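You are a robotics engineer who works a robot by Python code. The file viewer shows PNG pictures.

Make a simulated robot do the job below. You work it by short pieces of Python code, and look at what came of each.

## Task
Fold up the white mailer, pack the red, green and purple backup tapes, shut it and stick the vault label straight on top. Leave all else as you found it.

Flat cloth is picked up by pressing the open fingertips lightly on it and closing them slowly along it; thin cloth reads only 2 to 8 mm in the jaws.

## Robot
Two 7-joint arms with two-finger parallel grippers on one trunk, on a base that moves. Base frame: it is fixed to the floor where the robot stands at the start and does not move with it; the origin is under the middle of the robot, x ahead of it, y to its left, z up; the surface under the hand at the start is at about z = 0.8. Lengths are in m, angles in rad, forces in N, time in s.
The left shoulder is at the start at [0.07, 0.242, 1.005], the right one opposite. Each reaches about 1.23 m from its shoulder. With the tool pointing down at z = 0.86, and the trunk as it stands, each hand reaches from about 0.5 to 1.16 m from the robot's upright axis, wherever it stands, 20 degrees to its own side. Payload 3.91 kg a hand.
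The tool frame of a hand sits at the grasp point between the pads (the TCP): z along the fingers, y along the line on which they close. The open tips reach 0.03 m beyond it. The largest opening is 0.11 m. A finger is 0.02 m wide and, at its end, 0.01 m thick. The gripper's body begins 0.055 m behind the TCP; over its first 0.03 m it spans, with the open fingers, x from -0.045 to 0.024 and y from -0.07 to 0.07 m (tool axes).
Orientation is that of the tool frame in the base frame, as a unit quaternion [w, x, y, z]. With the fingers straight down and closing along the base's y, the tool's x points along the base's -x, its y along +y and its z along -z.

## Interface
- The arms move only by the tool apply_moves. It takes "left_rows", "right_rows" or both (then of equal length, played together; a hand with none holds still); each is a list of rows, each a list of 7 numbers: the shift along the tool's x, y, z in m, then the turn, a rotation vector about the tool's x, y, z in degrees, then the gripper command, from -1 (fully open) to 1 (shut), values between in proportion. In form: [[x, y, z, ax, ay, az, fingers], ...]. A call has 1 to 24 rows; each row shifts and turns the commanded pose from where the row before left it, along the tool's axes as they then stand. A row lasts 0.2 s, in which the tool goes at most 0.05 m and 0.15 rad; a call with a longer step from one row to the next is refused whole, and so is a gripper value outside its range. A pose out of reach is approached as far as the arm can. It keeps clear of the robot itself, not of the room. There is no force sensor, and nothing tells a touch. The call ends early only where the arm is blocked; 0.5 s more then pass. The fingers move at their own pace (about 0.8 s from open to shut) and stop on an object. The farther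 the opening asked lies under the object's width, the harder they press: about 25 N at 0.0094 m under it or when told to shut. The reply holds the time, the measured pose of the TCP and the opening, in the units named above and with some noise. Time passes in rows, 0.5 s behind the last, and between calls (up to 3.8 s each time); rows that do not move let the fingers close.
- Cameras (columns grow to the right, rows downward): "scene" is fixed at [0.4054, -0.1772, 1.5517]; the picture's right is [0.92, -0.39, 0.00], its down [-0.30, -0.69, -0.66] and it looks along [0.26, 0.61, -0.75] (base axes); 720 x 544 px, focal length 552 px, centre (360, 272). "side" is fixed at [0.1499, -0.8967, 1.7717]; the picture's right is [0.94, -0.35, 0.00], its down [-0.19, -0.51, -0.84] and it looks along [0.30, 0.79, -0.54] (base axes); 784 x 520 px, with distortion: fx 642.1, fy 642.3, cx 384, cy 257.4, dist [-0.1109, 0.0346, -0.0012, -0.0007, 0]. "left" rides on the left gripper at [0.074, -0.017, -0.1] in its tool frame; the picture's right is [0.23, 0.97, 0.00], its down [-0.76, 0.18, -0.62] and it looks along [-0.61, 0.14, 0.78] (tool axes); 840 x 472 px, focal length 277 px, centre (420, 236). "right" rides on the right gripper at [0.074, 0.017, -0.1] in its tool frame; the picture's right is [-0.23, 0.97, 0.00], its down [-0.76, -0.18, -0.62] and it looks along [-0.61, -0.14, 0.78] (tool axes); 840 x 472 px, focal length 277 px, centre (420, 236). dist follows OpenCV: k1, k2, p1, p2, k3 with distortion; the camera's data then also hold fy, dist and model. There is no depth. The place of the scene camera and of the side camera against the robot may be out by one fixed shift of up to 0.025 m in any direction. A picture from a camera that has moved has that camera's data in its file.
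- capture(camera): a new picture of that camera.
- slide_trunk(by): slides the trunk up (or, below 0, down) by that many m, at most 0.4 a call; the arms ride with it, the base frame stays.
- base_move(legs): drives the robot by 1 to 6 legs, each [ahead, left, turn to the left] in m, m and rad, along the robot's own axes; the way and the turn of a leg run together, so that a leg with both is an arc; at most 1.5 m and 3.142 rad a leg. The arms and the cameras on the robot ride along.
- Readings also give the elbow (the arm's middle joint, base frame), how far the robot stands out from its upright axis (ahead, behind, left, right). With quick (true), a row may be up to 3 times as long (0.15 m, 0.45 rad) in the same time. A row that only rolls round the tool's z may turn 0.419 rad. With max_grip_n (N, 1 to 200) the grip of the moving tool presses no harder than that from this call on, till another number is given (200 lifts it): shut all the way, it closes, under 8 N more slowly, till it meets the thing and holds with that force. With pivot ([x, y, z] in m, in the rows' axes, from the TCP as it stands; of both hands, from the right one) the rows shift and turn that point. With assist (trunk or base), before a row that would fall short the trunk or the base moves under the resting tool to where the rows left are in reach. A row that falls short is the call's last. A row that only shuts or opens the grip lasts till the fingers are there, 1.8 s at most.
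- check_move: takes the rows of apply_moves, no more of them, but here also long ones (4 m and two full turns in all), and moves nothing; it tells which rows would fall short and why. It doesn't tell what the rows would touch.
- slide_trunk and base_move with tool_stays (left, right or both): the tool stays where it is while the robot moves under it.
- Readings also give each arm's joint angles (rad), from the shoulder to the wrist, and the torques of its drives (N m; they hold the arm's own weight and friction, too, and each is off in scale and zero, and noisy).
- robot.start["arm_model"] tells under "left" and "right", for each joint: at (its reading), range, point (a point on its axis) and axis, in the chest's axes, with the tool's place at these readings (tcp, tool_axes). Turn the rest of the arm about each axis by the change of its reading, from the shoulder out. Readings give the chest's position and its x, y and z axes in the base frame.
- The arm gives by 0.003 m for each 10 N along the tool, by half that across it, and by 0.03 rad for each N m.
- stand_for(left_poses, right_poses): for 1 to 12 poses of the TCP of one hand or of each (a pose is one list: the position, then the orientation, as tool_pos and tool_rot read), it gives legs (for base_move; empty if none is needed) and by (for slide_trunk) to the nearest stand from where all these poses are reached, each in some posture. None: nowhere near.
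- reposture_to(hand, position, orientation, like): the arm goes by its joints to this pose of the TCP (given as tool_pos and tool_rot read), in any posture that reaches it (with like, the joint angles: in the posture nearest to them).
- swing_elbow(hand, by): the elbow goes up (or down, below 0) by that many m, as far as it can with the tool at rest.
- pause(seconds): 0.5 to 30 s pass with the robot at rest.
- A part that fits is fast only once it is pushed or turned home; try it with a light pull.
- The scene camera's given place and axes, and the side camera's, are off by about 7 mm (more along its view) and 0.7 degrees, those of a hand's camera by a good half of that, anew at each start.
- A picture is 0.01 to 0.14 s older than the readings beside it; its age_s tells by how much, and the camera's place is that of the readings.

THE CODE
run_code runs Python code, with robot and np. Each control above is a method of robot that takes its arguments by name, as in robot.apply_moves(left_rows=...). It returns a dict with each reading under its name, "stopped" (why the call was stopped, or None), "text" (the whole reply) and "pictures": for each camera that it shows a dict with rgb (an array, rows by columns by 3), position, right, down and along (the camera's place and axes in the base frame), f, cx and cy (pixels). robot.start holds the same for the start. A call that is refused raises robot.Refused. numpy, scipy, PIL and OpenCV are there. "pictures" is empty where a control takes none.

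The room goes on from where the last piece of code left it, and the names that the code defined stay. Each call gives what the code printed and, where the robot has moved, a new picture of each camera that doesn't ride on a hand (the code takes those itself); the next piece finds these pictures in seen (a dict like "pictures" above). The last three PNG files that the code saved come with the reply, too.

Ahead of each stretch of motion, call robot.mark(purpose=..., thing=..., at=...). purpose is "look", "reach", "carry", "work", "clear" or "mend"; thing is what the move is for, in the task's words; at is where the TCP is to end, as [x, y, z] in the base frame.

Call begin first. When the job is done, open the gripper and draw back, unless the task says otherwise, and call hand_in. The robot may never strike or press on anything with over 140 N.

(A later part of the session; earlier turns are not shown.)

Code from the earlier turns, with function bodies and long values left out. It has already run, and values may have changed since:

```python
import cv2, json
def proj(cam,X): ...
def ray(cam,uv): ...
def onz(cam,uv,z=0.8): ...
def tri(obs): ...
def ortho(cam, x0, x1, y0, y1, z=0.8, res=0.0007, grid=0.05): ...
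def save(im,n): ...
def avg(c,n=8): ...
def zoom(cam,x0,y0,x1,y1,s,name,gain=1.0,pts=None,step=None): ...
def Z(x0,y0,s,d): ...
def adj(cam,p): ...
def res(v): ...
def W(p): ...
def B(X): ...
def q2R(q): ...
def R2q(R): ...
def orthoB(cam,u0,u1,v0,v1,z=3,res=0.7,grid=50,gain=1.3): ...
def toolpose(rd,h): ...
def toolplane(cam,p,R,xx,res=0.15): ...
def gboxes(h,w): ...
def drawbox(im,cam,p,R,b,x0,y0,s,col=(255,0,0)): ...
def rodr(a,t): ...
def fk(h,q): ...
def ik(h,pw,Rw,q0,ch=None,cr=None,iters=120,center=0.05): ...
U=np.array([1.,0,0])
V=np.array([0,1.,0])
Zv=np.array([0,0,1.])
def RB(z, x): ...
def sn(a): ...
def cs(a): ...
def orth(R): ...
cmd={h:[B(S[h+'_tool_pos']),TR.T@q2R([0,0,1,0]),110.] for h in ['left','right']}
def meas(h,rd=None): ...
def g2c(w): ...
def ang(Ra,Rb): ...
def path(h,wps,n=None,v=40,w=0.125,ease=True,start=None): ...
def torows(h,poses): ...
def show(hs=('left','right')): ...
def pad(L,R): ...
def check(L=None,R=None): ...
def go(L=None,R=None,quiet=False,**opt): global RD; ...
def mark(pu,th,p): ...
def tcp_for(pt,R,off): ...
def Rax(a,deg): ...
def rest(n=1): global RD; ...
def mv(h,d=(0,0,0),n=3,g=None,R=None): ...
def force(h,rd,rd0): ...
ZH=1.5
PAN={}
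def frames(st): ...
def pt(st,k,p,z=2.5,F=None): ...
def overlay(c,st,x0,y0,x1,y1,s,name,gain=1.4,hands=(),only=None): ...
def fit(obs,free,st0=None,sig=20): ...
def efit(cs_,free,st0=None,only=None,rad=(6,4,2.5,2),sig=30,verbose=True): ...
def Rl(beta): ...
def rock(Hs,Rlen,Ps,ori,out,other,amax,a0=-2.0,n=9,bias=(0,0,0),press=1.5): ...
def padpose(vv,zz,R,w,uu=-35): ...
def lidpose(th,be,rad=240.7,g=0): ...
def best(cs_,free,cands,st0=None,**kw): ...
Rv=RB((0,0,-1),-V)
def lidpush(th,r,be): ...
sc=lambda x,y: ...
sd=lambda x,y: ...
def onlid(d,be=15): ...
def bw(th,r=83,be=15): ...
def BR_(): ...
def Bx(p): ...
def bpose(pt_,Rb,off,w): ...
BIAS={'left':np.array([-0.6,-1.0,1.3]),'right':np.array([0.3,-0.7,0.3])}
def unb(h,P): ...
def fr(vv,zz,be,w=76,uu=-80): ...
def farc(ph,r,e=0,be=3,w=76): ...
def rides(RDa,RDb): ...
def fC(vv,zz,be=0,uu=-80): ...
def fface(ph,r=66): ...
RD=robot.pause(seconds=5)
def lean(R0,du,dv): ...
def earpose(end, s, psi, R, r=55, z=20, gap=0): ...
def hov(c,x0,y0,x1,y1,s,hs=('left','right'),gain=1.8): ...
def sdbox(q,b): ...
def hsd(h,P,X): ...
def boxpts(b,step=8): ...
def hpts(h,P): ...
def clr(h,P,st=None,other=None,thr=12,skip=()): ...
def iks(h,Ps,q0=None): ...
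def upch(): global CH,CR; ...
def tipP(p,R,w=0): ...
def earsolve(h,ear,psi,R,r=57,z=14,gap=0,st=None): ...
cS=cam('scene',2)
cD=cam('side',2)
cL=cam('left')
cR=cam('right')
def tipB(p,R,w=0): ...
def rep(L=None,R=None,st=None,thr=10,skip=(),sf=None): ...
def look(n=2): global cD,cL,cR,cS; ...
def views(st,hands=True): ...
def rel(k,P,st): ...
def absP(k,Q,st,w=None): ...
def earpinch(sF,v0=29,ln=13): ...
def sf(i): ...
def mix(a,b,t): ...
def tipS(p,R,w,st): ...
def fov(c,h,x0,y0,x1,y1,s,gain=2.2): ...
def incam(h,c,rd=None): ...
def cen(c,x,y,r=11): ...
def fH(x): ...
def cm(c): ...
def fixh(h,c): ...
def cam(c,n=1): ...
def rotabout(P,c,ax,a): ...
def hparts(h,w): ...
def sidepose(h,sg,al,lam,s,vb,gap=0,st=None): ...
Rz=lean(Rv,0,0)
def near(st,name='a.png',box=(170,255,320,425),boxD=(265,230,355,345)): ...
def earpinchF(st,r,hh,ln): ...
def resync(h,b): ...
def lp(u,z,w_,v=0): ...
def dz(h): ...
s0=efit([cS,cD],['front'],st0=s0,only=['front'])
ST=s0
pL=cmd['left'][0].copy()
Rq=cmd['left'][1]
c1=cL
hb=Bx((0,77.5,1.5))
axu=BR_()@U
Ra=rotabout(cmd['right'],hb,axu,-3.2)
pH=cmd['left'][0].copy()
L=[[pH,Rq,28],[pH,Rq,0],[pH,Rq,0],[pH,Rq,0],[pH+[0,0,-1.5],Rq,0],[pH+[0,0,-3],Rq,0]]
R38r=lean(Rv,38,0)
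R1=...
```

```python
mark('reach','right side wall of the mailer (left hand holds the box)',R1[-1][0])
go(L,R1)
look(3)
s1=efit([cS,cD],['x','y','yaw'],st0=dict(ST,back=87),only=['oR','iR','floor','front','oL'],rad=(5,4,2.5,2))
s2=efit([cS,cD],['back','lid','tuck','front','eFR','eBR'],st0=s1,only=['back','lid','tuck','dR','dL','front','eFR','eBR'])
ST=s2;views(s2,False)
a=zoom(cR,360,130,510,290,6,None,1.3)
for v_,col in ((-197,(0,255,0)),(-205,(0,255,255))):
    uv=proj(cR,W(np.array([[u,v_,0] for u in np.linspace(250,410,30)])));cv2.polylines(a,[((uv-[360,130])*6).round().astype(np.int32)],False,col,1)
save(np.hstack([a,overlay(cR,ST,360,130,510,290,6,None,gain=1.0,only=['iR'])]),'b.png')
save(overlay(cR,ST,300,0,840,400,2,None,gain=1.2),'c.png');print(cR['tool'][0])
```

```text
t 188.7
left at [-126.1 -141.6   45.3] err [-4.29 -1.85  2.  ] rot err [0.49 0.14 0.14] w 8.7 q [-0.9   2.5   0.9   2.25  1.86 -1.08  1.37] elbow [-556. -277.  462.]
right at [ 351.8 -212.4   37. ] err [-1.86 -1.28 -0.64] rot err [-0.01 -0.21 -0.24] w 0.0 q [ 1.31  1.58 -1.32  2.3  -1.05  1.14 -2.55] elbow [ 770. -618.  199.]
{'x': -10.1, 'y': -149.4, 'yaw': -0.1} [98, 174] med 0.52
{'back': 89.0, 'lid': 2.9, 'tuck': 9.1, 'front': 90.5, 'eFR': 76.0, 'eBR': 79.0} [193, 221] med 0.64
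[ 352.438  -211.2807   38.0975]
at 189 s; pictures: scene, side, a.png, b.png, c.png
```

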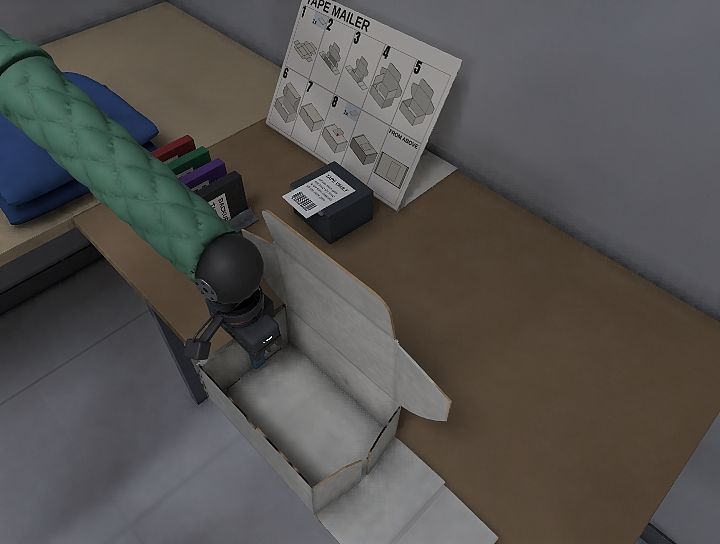

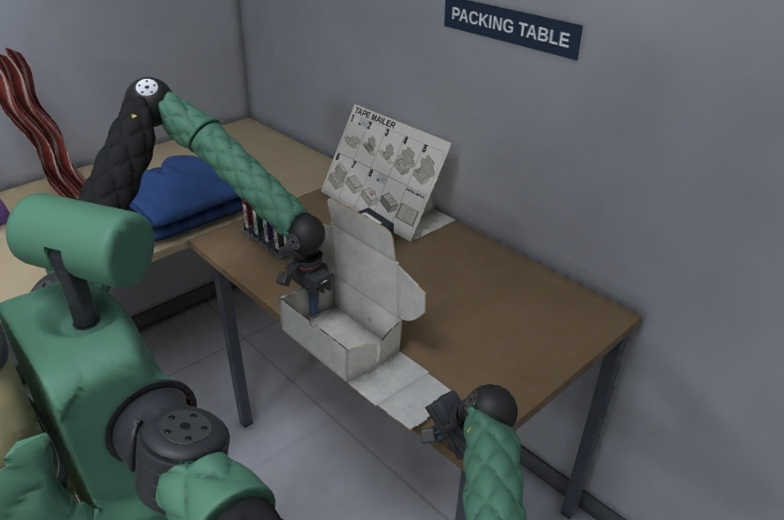

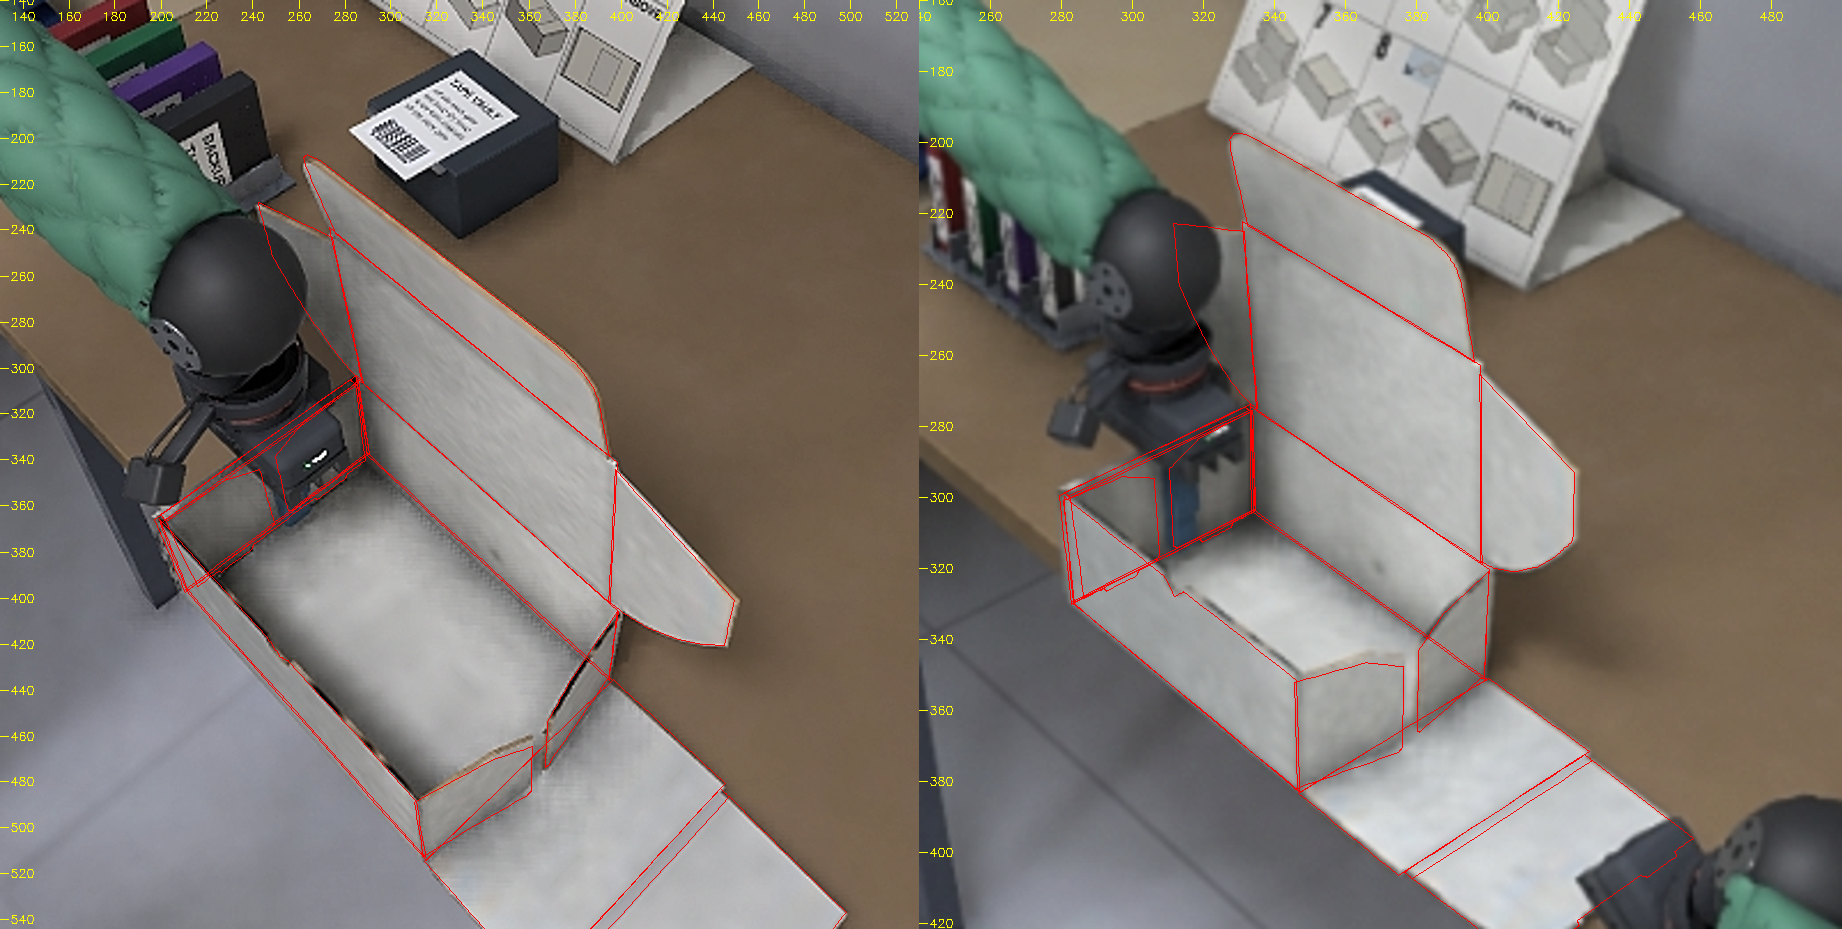

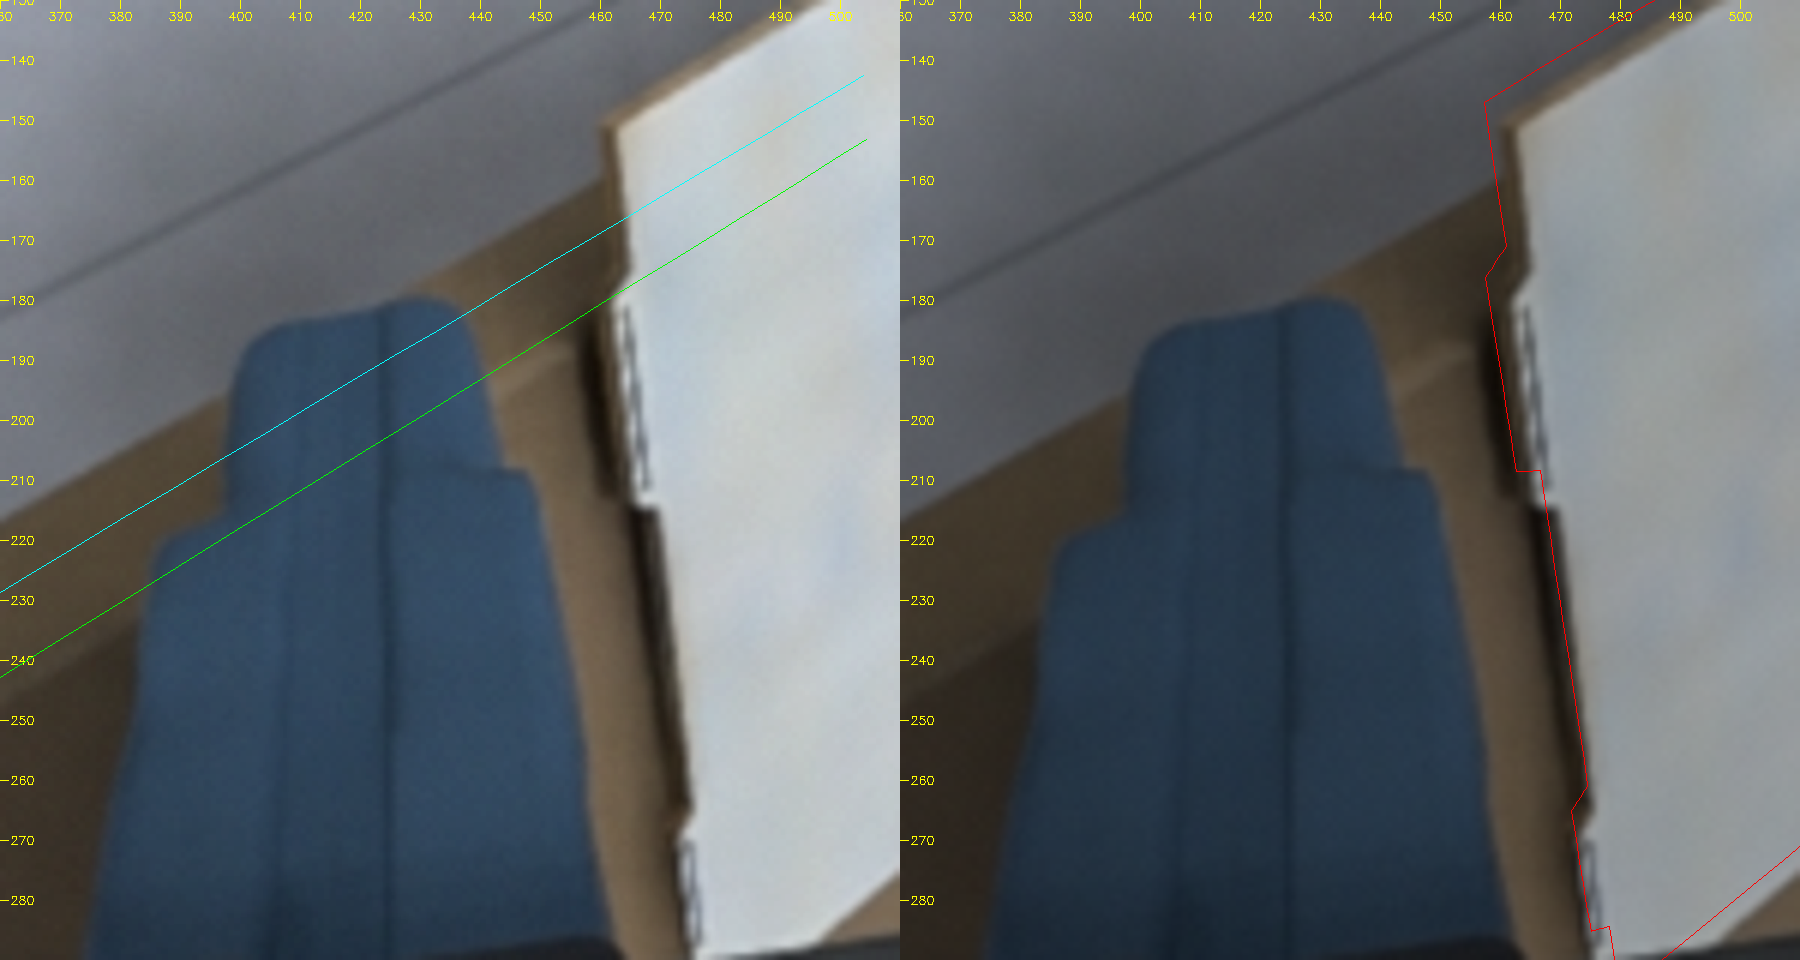

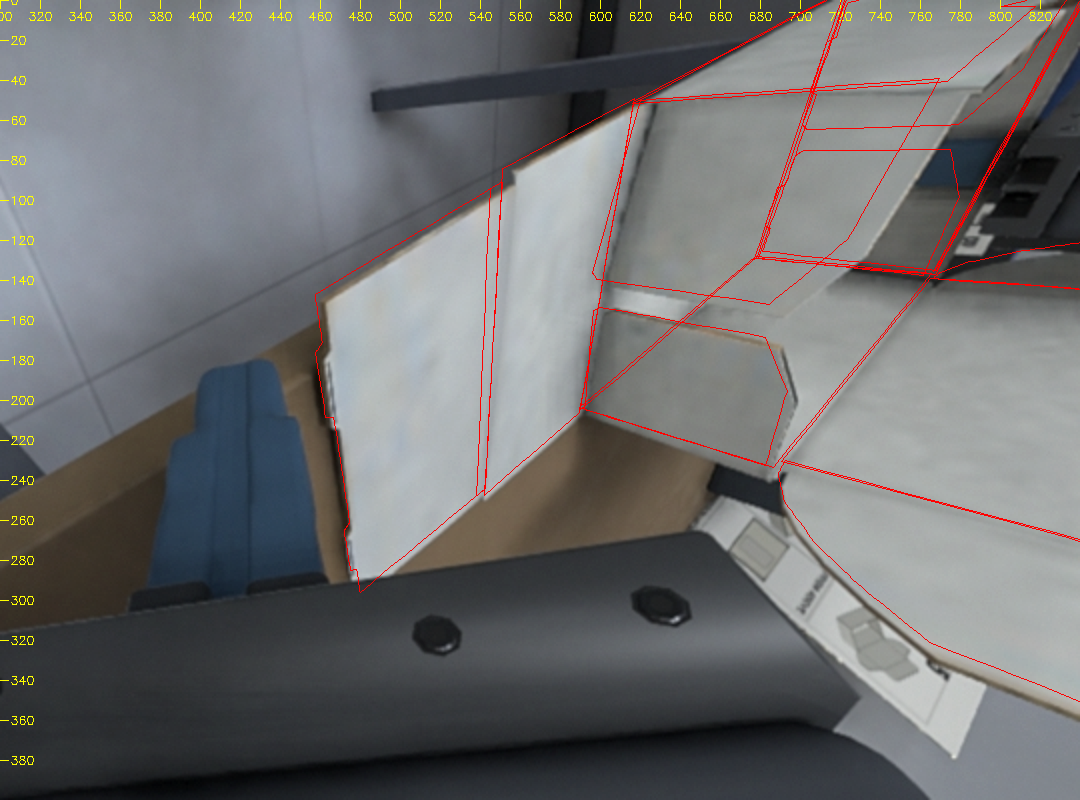

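```python
ST.update(x=-9.8,y=-148.5,yaw=0.0,back=88,lid=3.9,front=90,eFR=80)
BIAS['right']=np.array([-1.5,0.3,-0.8])
sH=dict(ST);
K1=[]
for al,lam,s_,vb,gap in [(0,38,18,-62.7,8),(0,38,17,-62.5,0),(10,38,17,-62.5,0),(21,38,17,-55,0),(33,38,18,-46,0),(46,36,21,-35,0),(60,30,28,-24,0),(75,18,36,-11,0),(89,4,42,-2,0)]:
    P,s=sidepose('right',1,al,lam,s_,vb,gap);K1.append(P);print(al,(P[0]+30*P[1][:,2]).round(1),clr('right',P,s,other=meas('left'),thr=12,skip=('iR',)))
R1=path('right',[K1[0]],n=3);R1+=[R1[-1]]
R1+=path('right',K1[1:],n=16,v=26,w=0.125,start=R1[-1],ease=False)
K2=[tipB((131,-2,139),lean(Rv,2.5,0),14),tipB((127,-2,134),lean(Rv,1,0),36),tipB((121,-2,126),Rz,58),tipB((110,-2,115),Rz,58),tipB((104,-2,106),Rz,58),tipB((102,-2,101),Rz,58)]
R2=[unb('right',k) for k in K2]
rep(None,R2,thr=12);check(None,R1)
```

```text
0 [ 298.2 -211.2  -25.6] ['table 6.3']
0 [ 292.5 -211.   -19.9] []
10 [ 289.8 -211.    12.4] []
21 [ 280.4 -203.5   46.7] []
33 [ 262.5 -194.5   80.4] []
46 [ 235.2 -183.5  110.3] []
60 [ 201.9 -172.5  129.3] []
75 [ 162.1 -159.5  140.6] []
89 [ 127.  -150.5  143. ] []
0 R [ 123. -151.  140.] w14 []
1 R [ 119. -151.  135.] w36 []
2 R [ 113. -151.  127.] w58 []
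3 R [ 102. -151.  116.] w58 []
4 R [  96. -151.  107.] w58 ['tuck/ball 10.5']
5 R [  94. -151.  102.] w58 ['tuck/ball 9.6']
every row is in reach
at 189 s; pictures: scene, side
```

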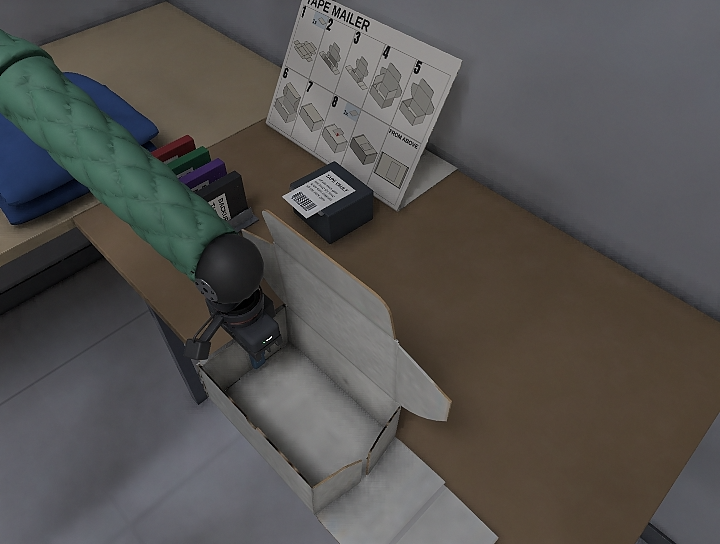

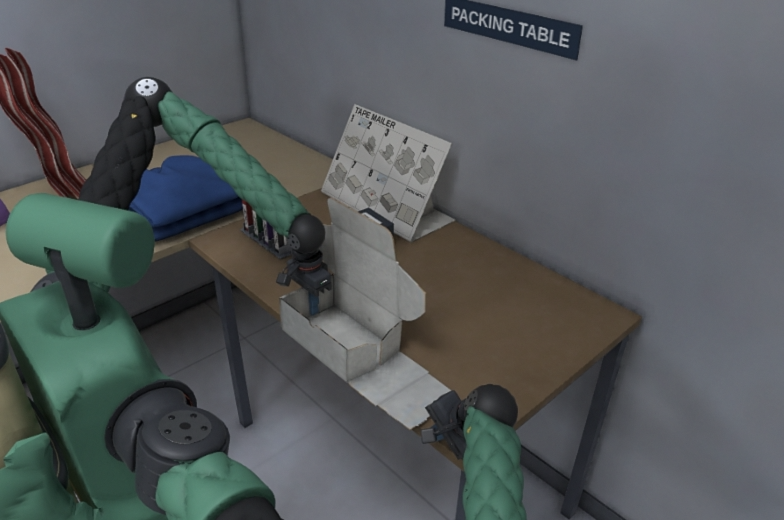

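```python
R1=path('right',[K1[0]],n=3);R1+=[R1[-1]]
R1+=path('right',K1[1:],n=17,v=26,w=0.125,start=R1[-1])
mark('work','raise the right side wall of the mailer',R1[-1][0])
go(None,R1)
look(2)
s0=dict(ST,oR=83,sR=6,iR=5,eFR=88,eBR=88)
s1=efit([cS,cD],['x','y','yaw'],st0=s0,only=['floor','front','oL','back','lid','dL'],rad=(4,2.5,2))
s2=efit([cS,cD],['back','lid','tuck','front'],st0=s1,only=['back','lid','tuck','dR','dL','front'])
views(s2)
```

```text
t 193.4
left at [-126.  -141.8   46.2] err [-4.24 -1.98  2.9 ] rot err [0.61 0.12 0.59] w 8.7 q [-0.9   2.51  0.9   2.25  1.86 -1.08  1.38] elbow [-555. -281.  465.]
right at [ 127.8 -151.3  173.8] err [-1.3  -0.83  0.87] rot err [ 0.02 -0.16  0.03] w 0.0 q [ 1.74  0.87 -1.39  2.24 -1.28  1.68 -1.74] elbow [ 616. -280.  270.]
{'x': -6.9, 'y': -150.4, 'yaw': 1.0} [135, 157] med 0.75
{'back': 88.3, 'lid': 2.0, 'tuck': 6.5, 'front': 89.5} [121, 131] med 0.69
at 193 s; pictures: scene, side, a.png, b.png
```

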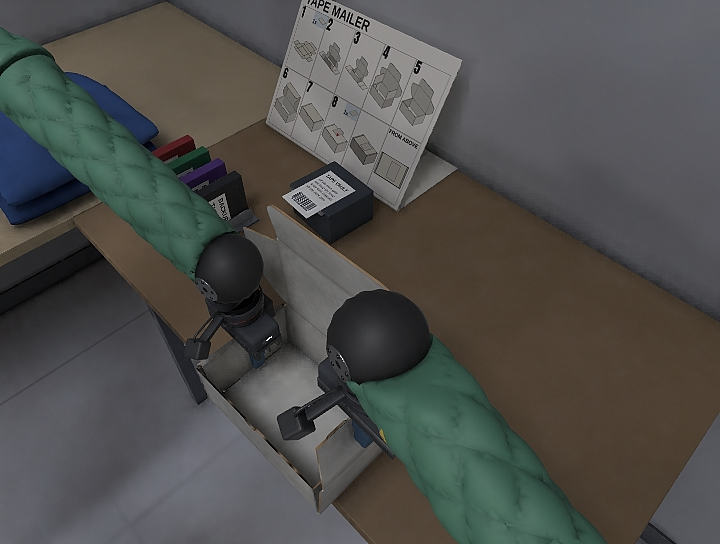

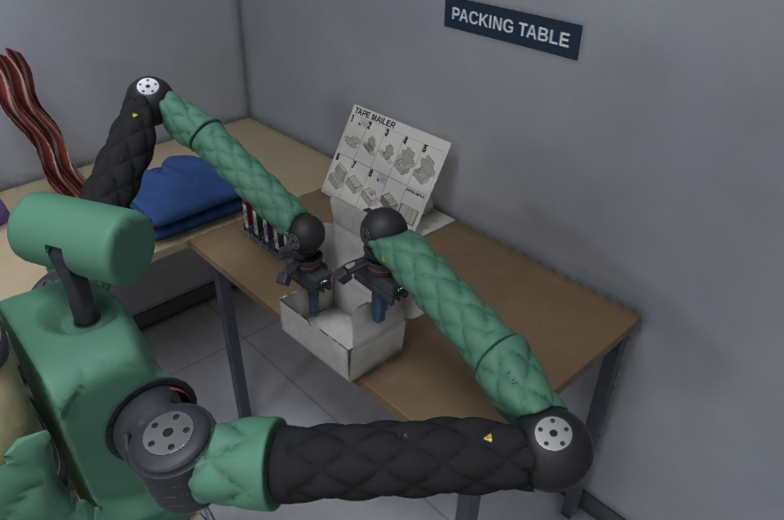

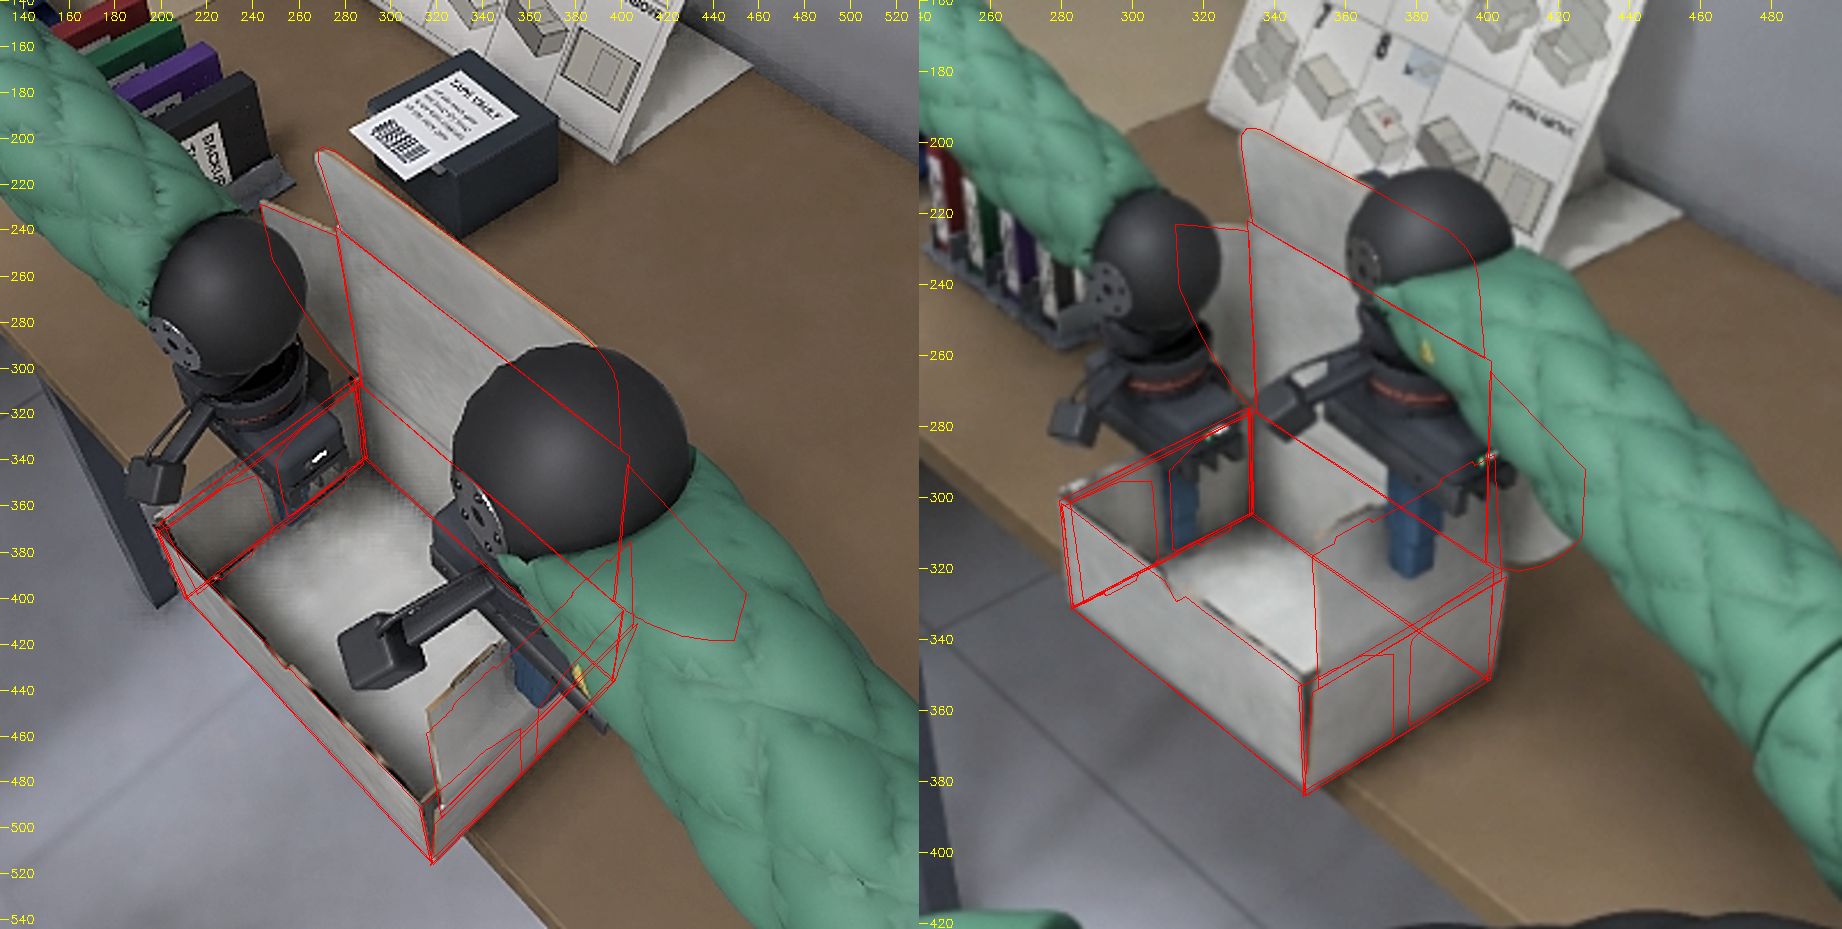

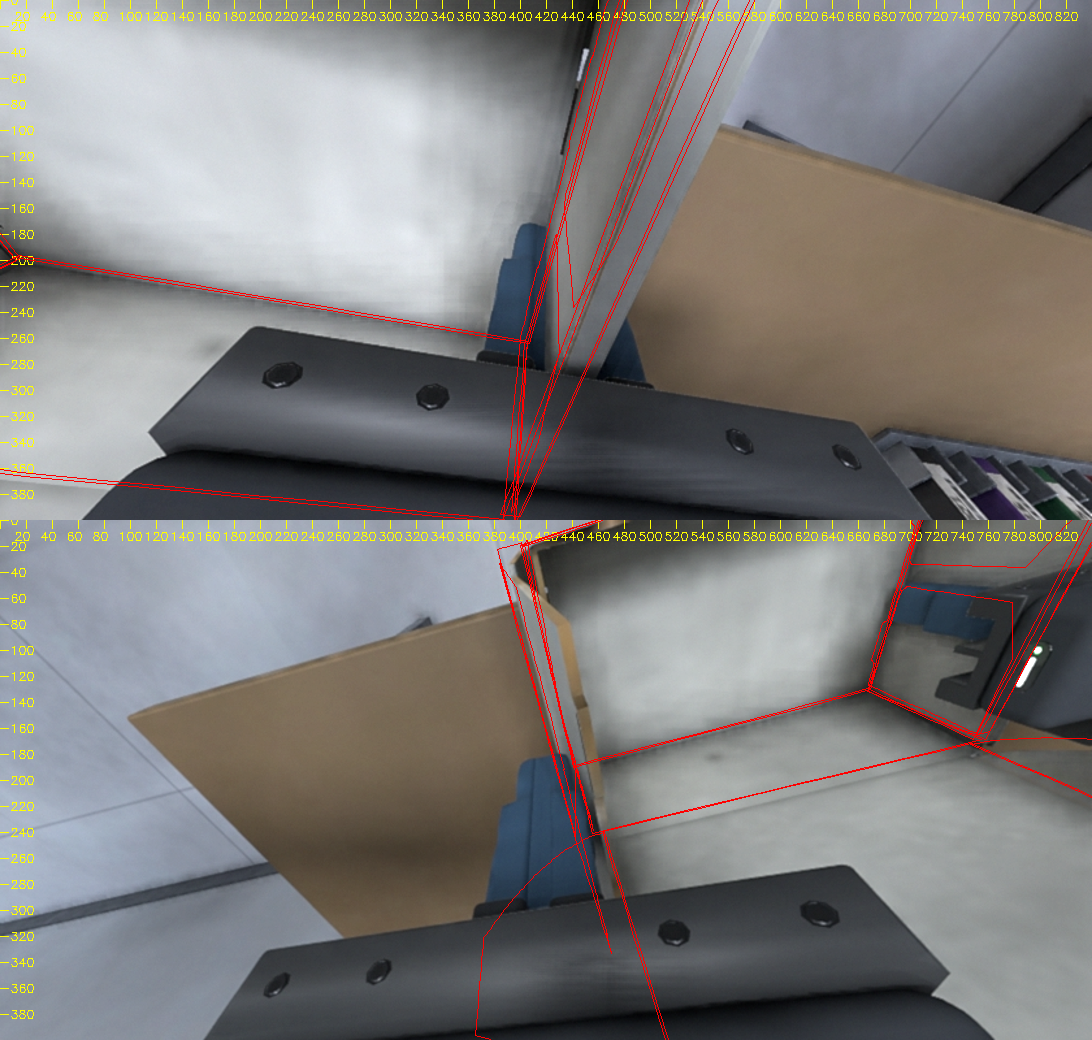

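```python
def frames(st):
    F={'floor':(Rax(Zv,st['yaw'])@Rax(V,st.get('rl',0))@Rax(U,st.get('pi',0)),np.array([st['x'],st['y'],st['z']]))}
    for k,(par,hp,ax,_) in PAN.items():
        if par:
            R,t=F[par];Rk=Rax(ax,st[k]);hp=np.array([*hp,ZH]);F[k]=(R@Rk,t+R@(hp-Rk@hp))
    return F
ST.update(rl=0,pi=0,yaw=0.6,y=-147.5)
K2=[tipB((131,-3,139),lean(Rv,2.5,0),14),tipB((127,-3,134),lean(Rv,1,0),36),tipB((121,-3,126),Rz,58),tipB((110,-3,115),Rz,58),tipB((104,-3,106),Rz,58),tipB((102,-3,101),Rz,58)]
R2=[unb('right',k) for k in K2]
mark('work','fold the right inner wall over the ears',R2[-1][0])
go([[cmd['left'][0]+[0,0,-1.5],Rq,0]],R2)
look(2)
s0=dict(ST,oR=90,sR=20,iR=65,eFR=90,eBR=90)
s1=efit([cS,cD],['x','y','yaw','z','rl','pi'],st0=s0,only=['floor','front','oL','oR','back'],rad=(4,2.5,2),sig=5)
views(s1,False)
save(np.hstack([overlay(cR,s1,220,0,640,300,2.2,None,gain=1.3),zoom(cR,220,0,640,300,2.2,None,1.3)]),'b.png')
```

```text
t 194.9
left at [-125.  -141.3   44.4] err [-3.2  -1.53  2.6 ] rot err [0.96 0.17 0.48] w 8.7 q [-0.9   2.51  0.9   2.26  1.84 -1.08  1.39] elbow [-551. -278.  464.]
right at [  92.  -149.5  131.6] err [-1.76  0.23 -0.2 ] rot err [ 0.32 -0.17 -0.23] w 57.7 q [ 1.71  0.78 -1.44  2.24 -1.36  1.69 -1.68] elbow [ 579. -244.  264.]
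{'x': -5.2, 'y': -151.5, 'yaw': 1.1, 'z': 6.0, 'rl': 0.4, 'pi': 1.6} [150, 205] med 0.4
at 195 s; pictures: scene, side, a.png, b.png
```

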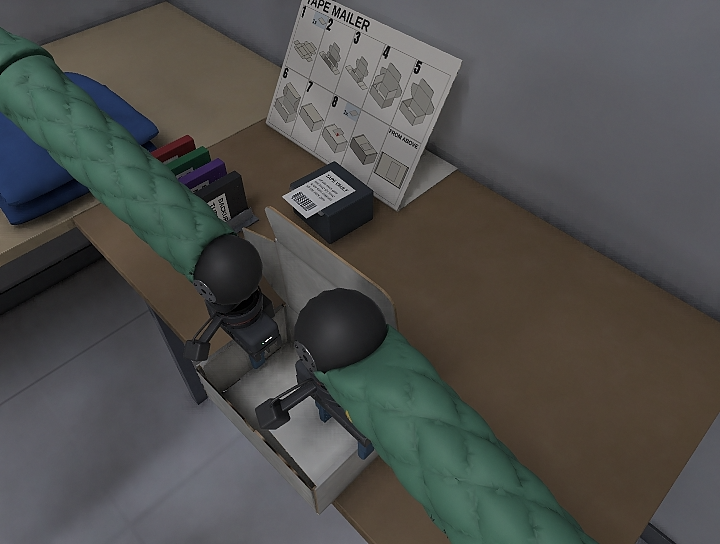

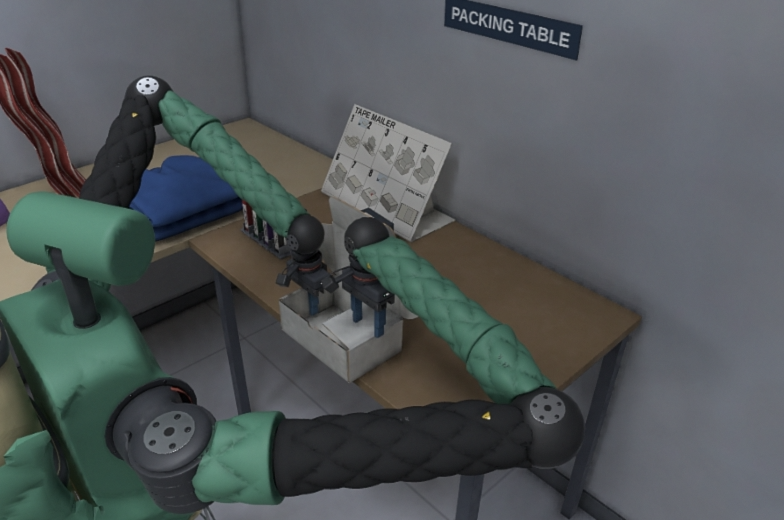

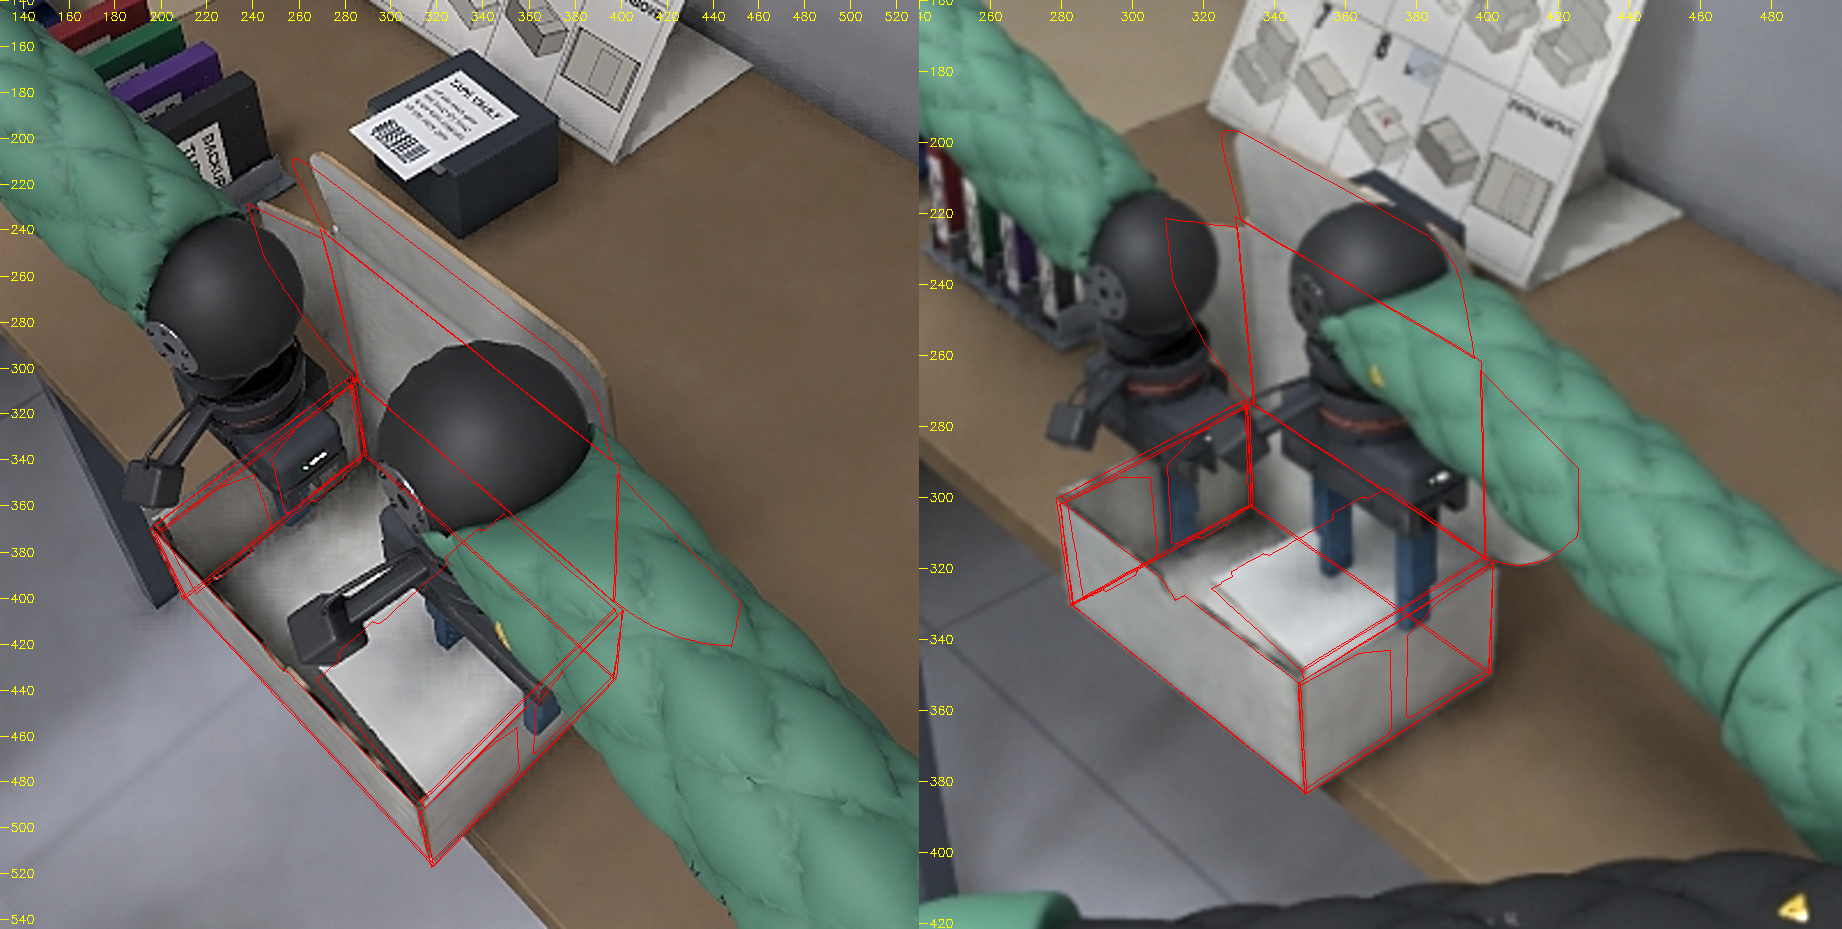

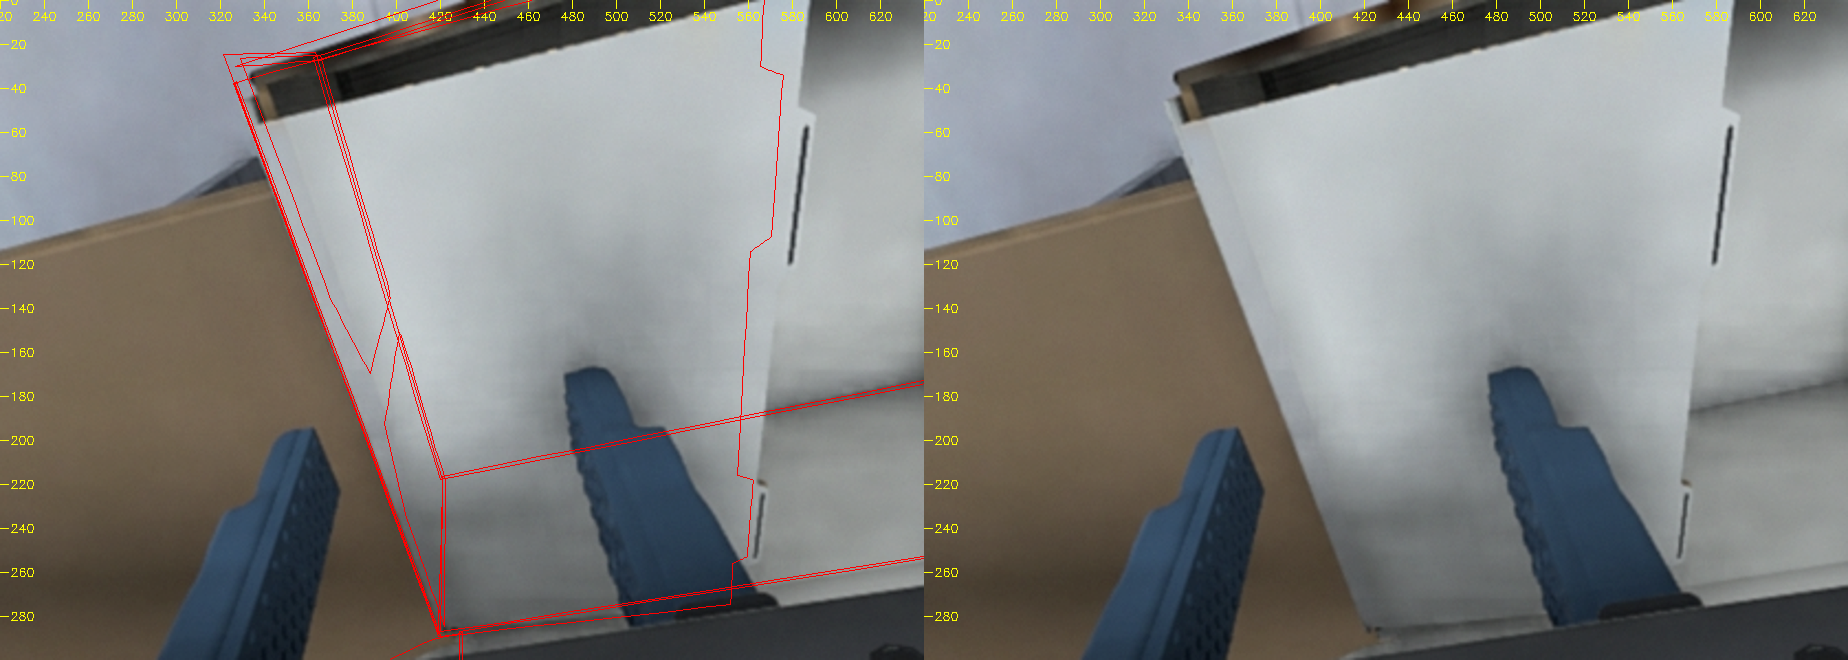

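```python
ST.update(x=-8.5,y=-147,yaw=0.7)
def rp(u,z,w_,v=-3): return unb('right',tipB((u,v,z),Rz,w_))
mark('work','fold the right inner wall down over the ears',rp(117,16,6)[0])
go(None,[rp(101,95,58),rp(100,89,58),rp(99.5,84,58)])
ok=dz('right')<3.5
if ok: go(None,[rp(98.5,77,58),rp(98,69,58),rp(97.5,62,58)]);ok=dz('right')<3.5
if ok: go(None,[rp(97.5,55,58),rp(101,49,58),rp(105,43,49),rp(108.5,38,41),rp(108.5,38,34)]);ok=dz('right')<3.5 and RD['right_width']<0.038
if ok: go(None,[rp(112,31,34),rp(115,24,27),rp(116.5,19,20),rp(116.8,17,13),rp(116.8,17,5.5),rp(116.8,17,5.5)])
look(2)
s0=dict(ST,oR=90,sR=90,iR=90,eFR=90,eBR=90)
s1=efit([cS,cD],['x','y','yaw'],st0=s0,only=['floor','front','oL','oR','back'],rad=(4,2.5,2),sig=5)
s1=efit([cS,cD],['back','lid','tuck','front'],st0=s1,only=['back','lid','tuck','dR','dL','front'])
views(s1,False)
save(np.hstack([zoom(cR,230,0,500,300,3.2,None,1.8),zoom(cL,350,0,620,300,3.2,None,1.8)]),'b.png')
```

```text
t 196.0
left at [-124.9 -141.3   44.4] err [-3.07 -1.47  2.6 ] rot err [1.06 0.03 0.59] w 8.7 q [-0.9   2.51  0.9   2.26  1.84 -1.08  1.39] elbow [-551. -278.  464.]
right at [  90.3 -148.1  115. ] err [-2.26  0.99  0.2 ] rot err [ 0.23 -0.04 -0.33] w 58.2 q [ 1.69  0.78 -1.45  2.24 -1.4   1.67 -1.68] elbow [ 580. -243.  250.]
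t 197.0
left at [-124.9 -141.4   44.1] err [-3.11 -1.56  2.3 ] rot err [1.3  0.1  0.59] w 8.7 q [-0.9   2.51  0.9   2.26  1.84 -1.08  1.39] elbow [-557. -280.  466.]
right at [  87.8 -149.7   94.3] err [-2.72 -0.6   1.5 ] rot err [ 0.15  0.2  -0.22] w 58.2 q [ 1.67  0.78 -1.48  2.25 -1.42  1.65 -1.67] elbow [ 580. -238.  244.]
t 198.8
left at [-124.6 -141.1   44.2] err [-2.81 -1.36  2.4 ] rot err [0.94 0.06 0.59] w 8.7 q [-0.9   2.51  0.9   2.26  1.85 -1.08  1.39] elbow [-553. -279.  465.]
right at [  99.5 -147.9   68.3] err [-2.07  1.06 -0.5 ] rot err [ 0.14 -0.49 -0.22] w 33.9 q [ 1.64  0.8  -1.5   2.26 -1.47  1.64 -1.69] elbow [ 588. -249.  228.]
t 200.1
left at [-123.7 -142.6   42.8] err [-1.96 -2.76  1.  ] rot err [ 1.28 -0.01  0.48] w 8.7 q [-0.9   2.52  0.9   2.26  1.84 -1.07  1.4 ] elbow [-553. -278.  466.]
right at [ 104.  -148.6   62.7] err [-5.81  0.25 14.9 ] rot err [0.4  1.56 0.26] w 24.9 q [ 1.62  0.83 -1.51  2.27 -1.49  1.6  -1.71] elbow [ 600. -256.  228.]
{'x': -4.7, 'y': -151.8, 'yaw': 1.0} [111, 234] med 0.75
{'back': 90.6, 'lid': -1.5, 'tuck': 13.0, 'front': 87.6} [127, 179] med 0.5
at 200 s; pictures: scene, side, a.png, b.png
```

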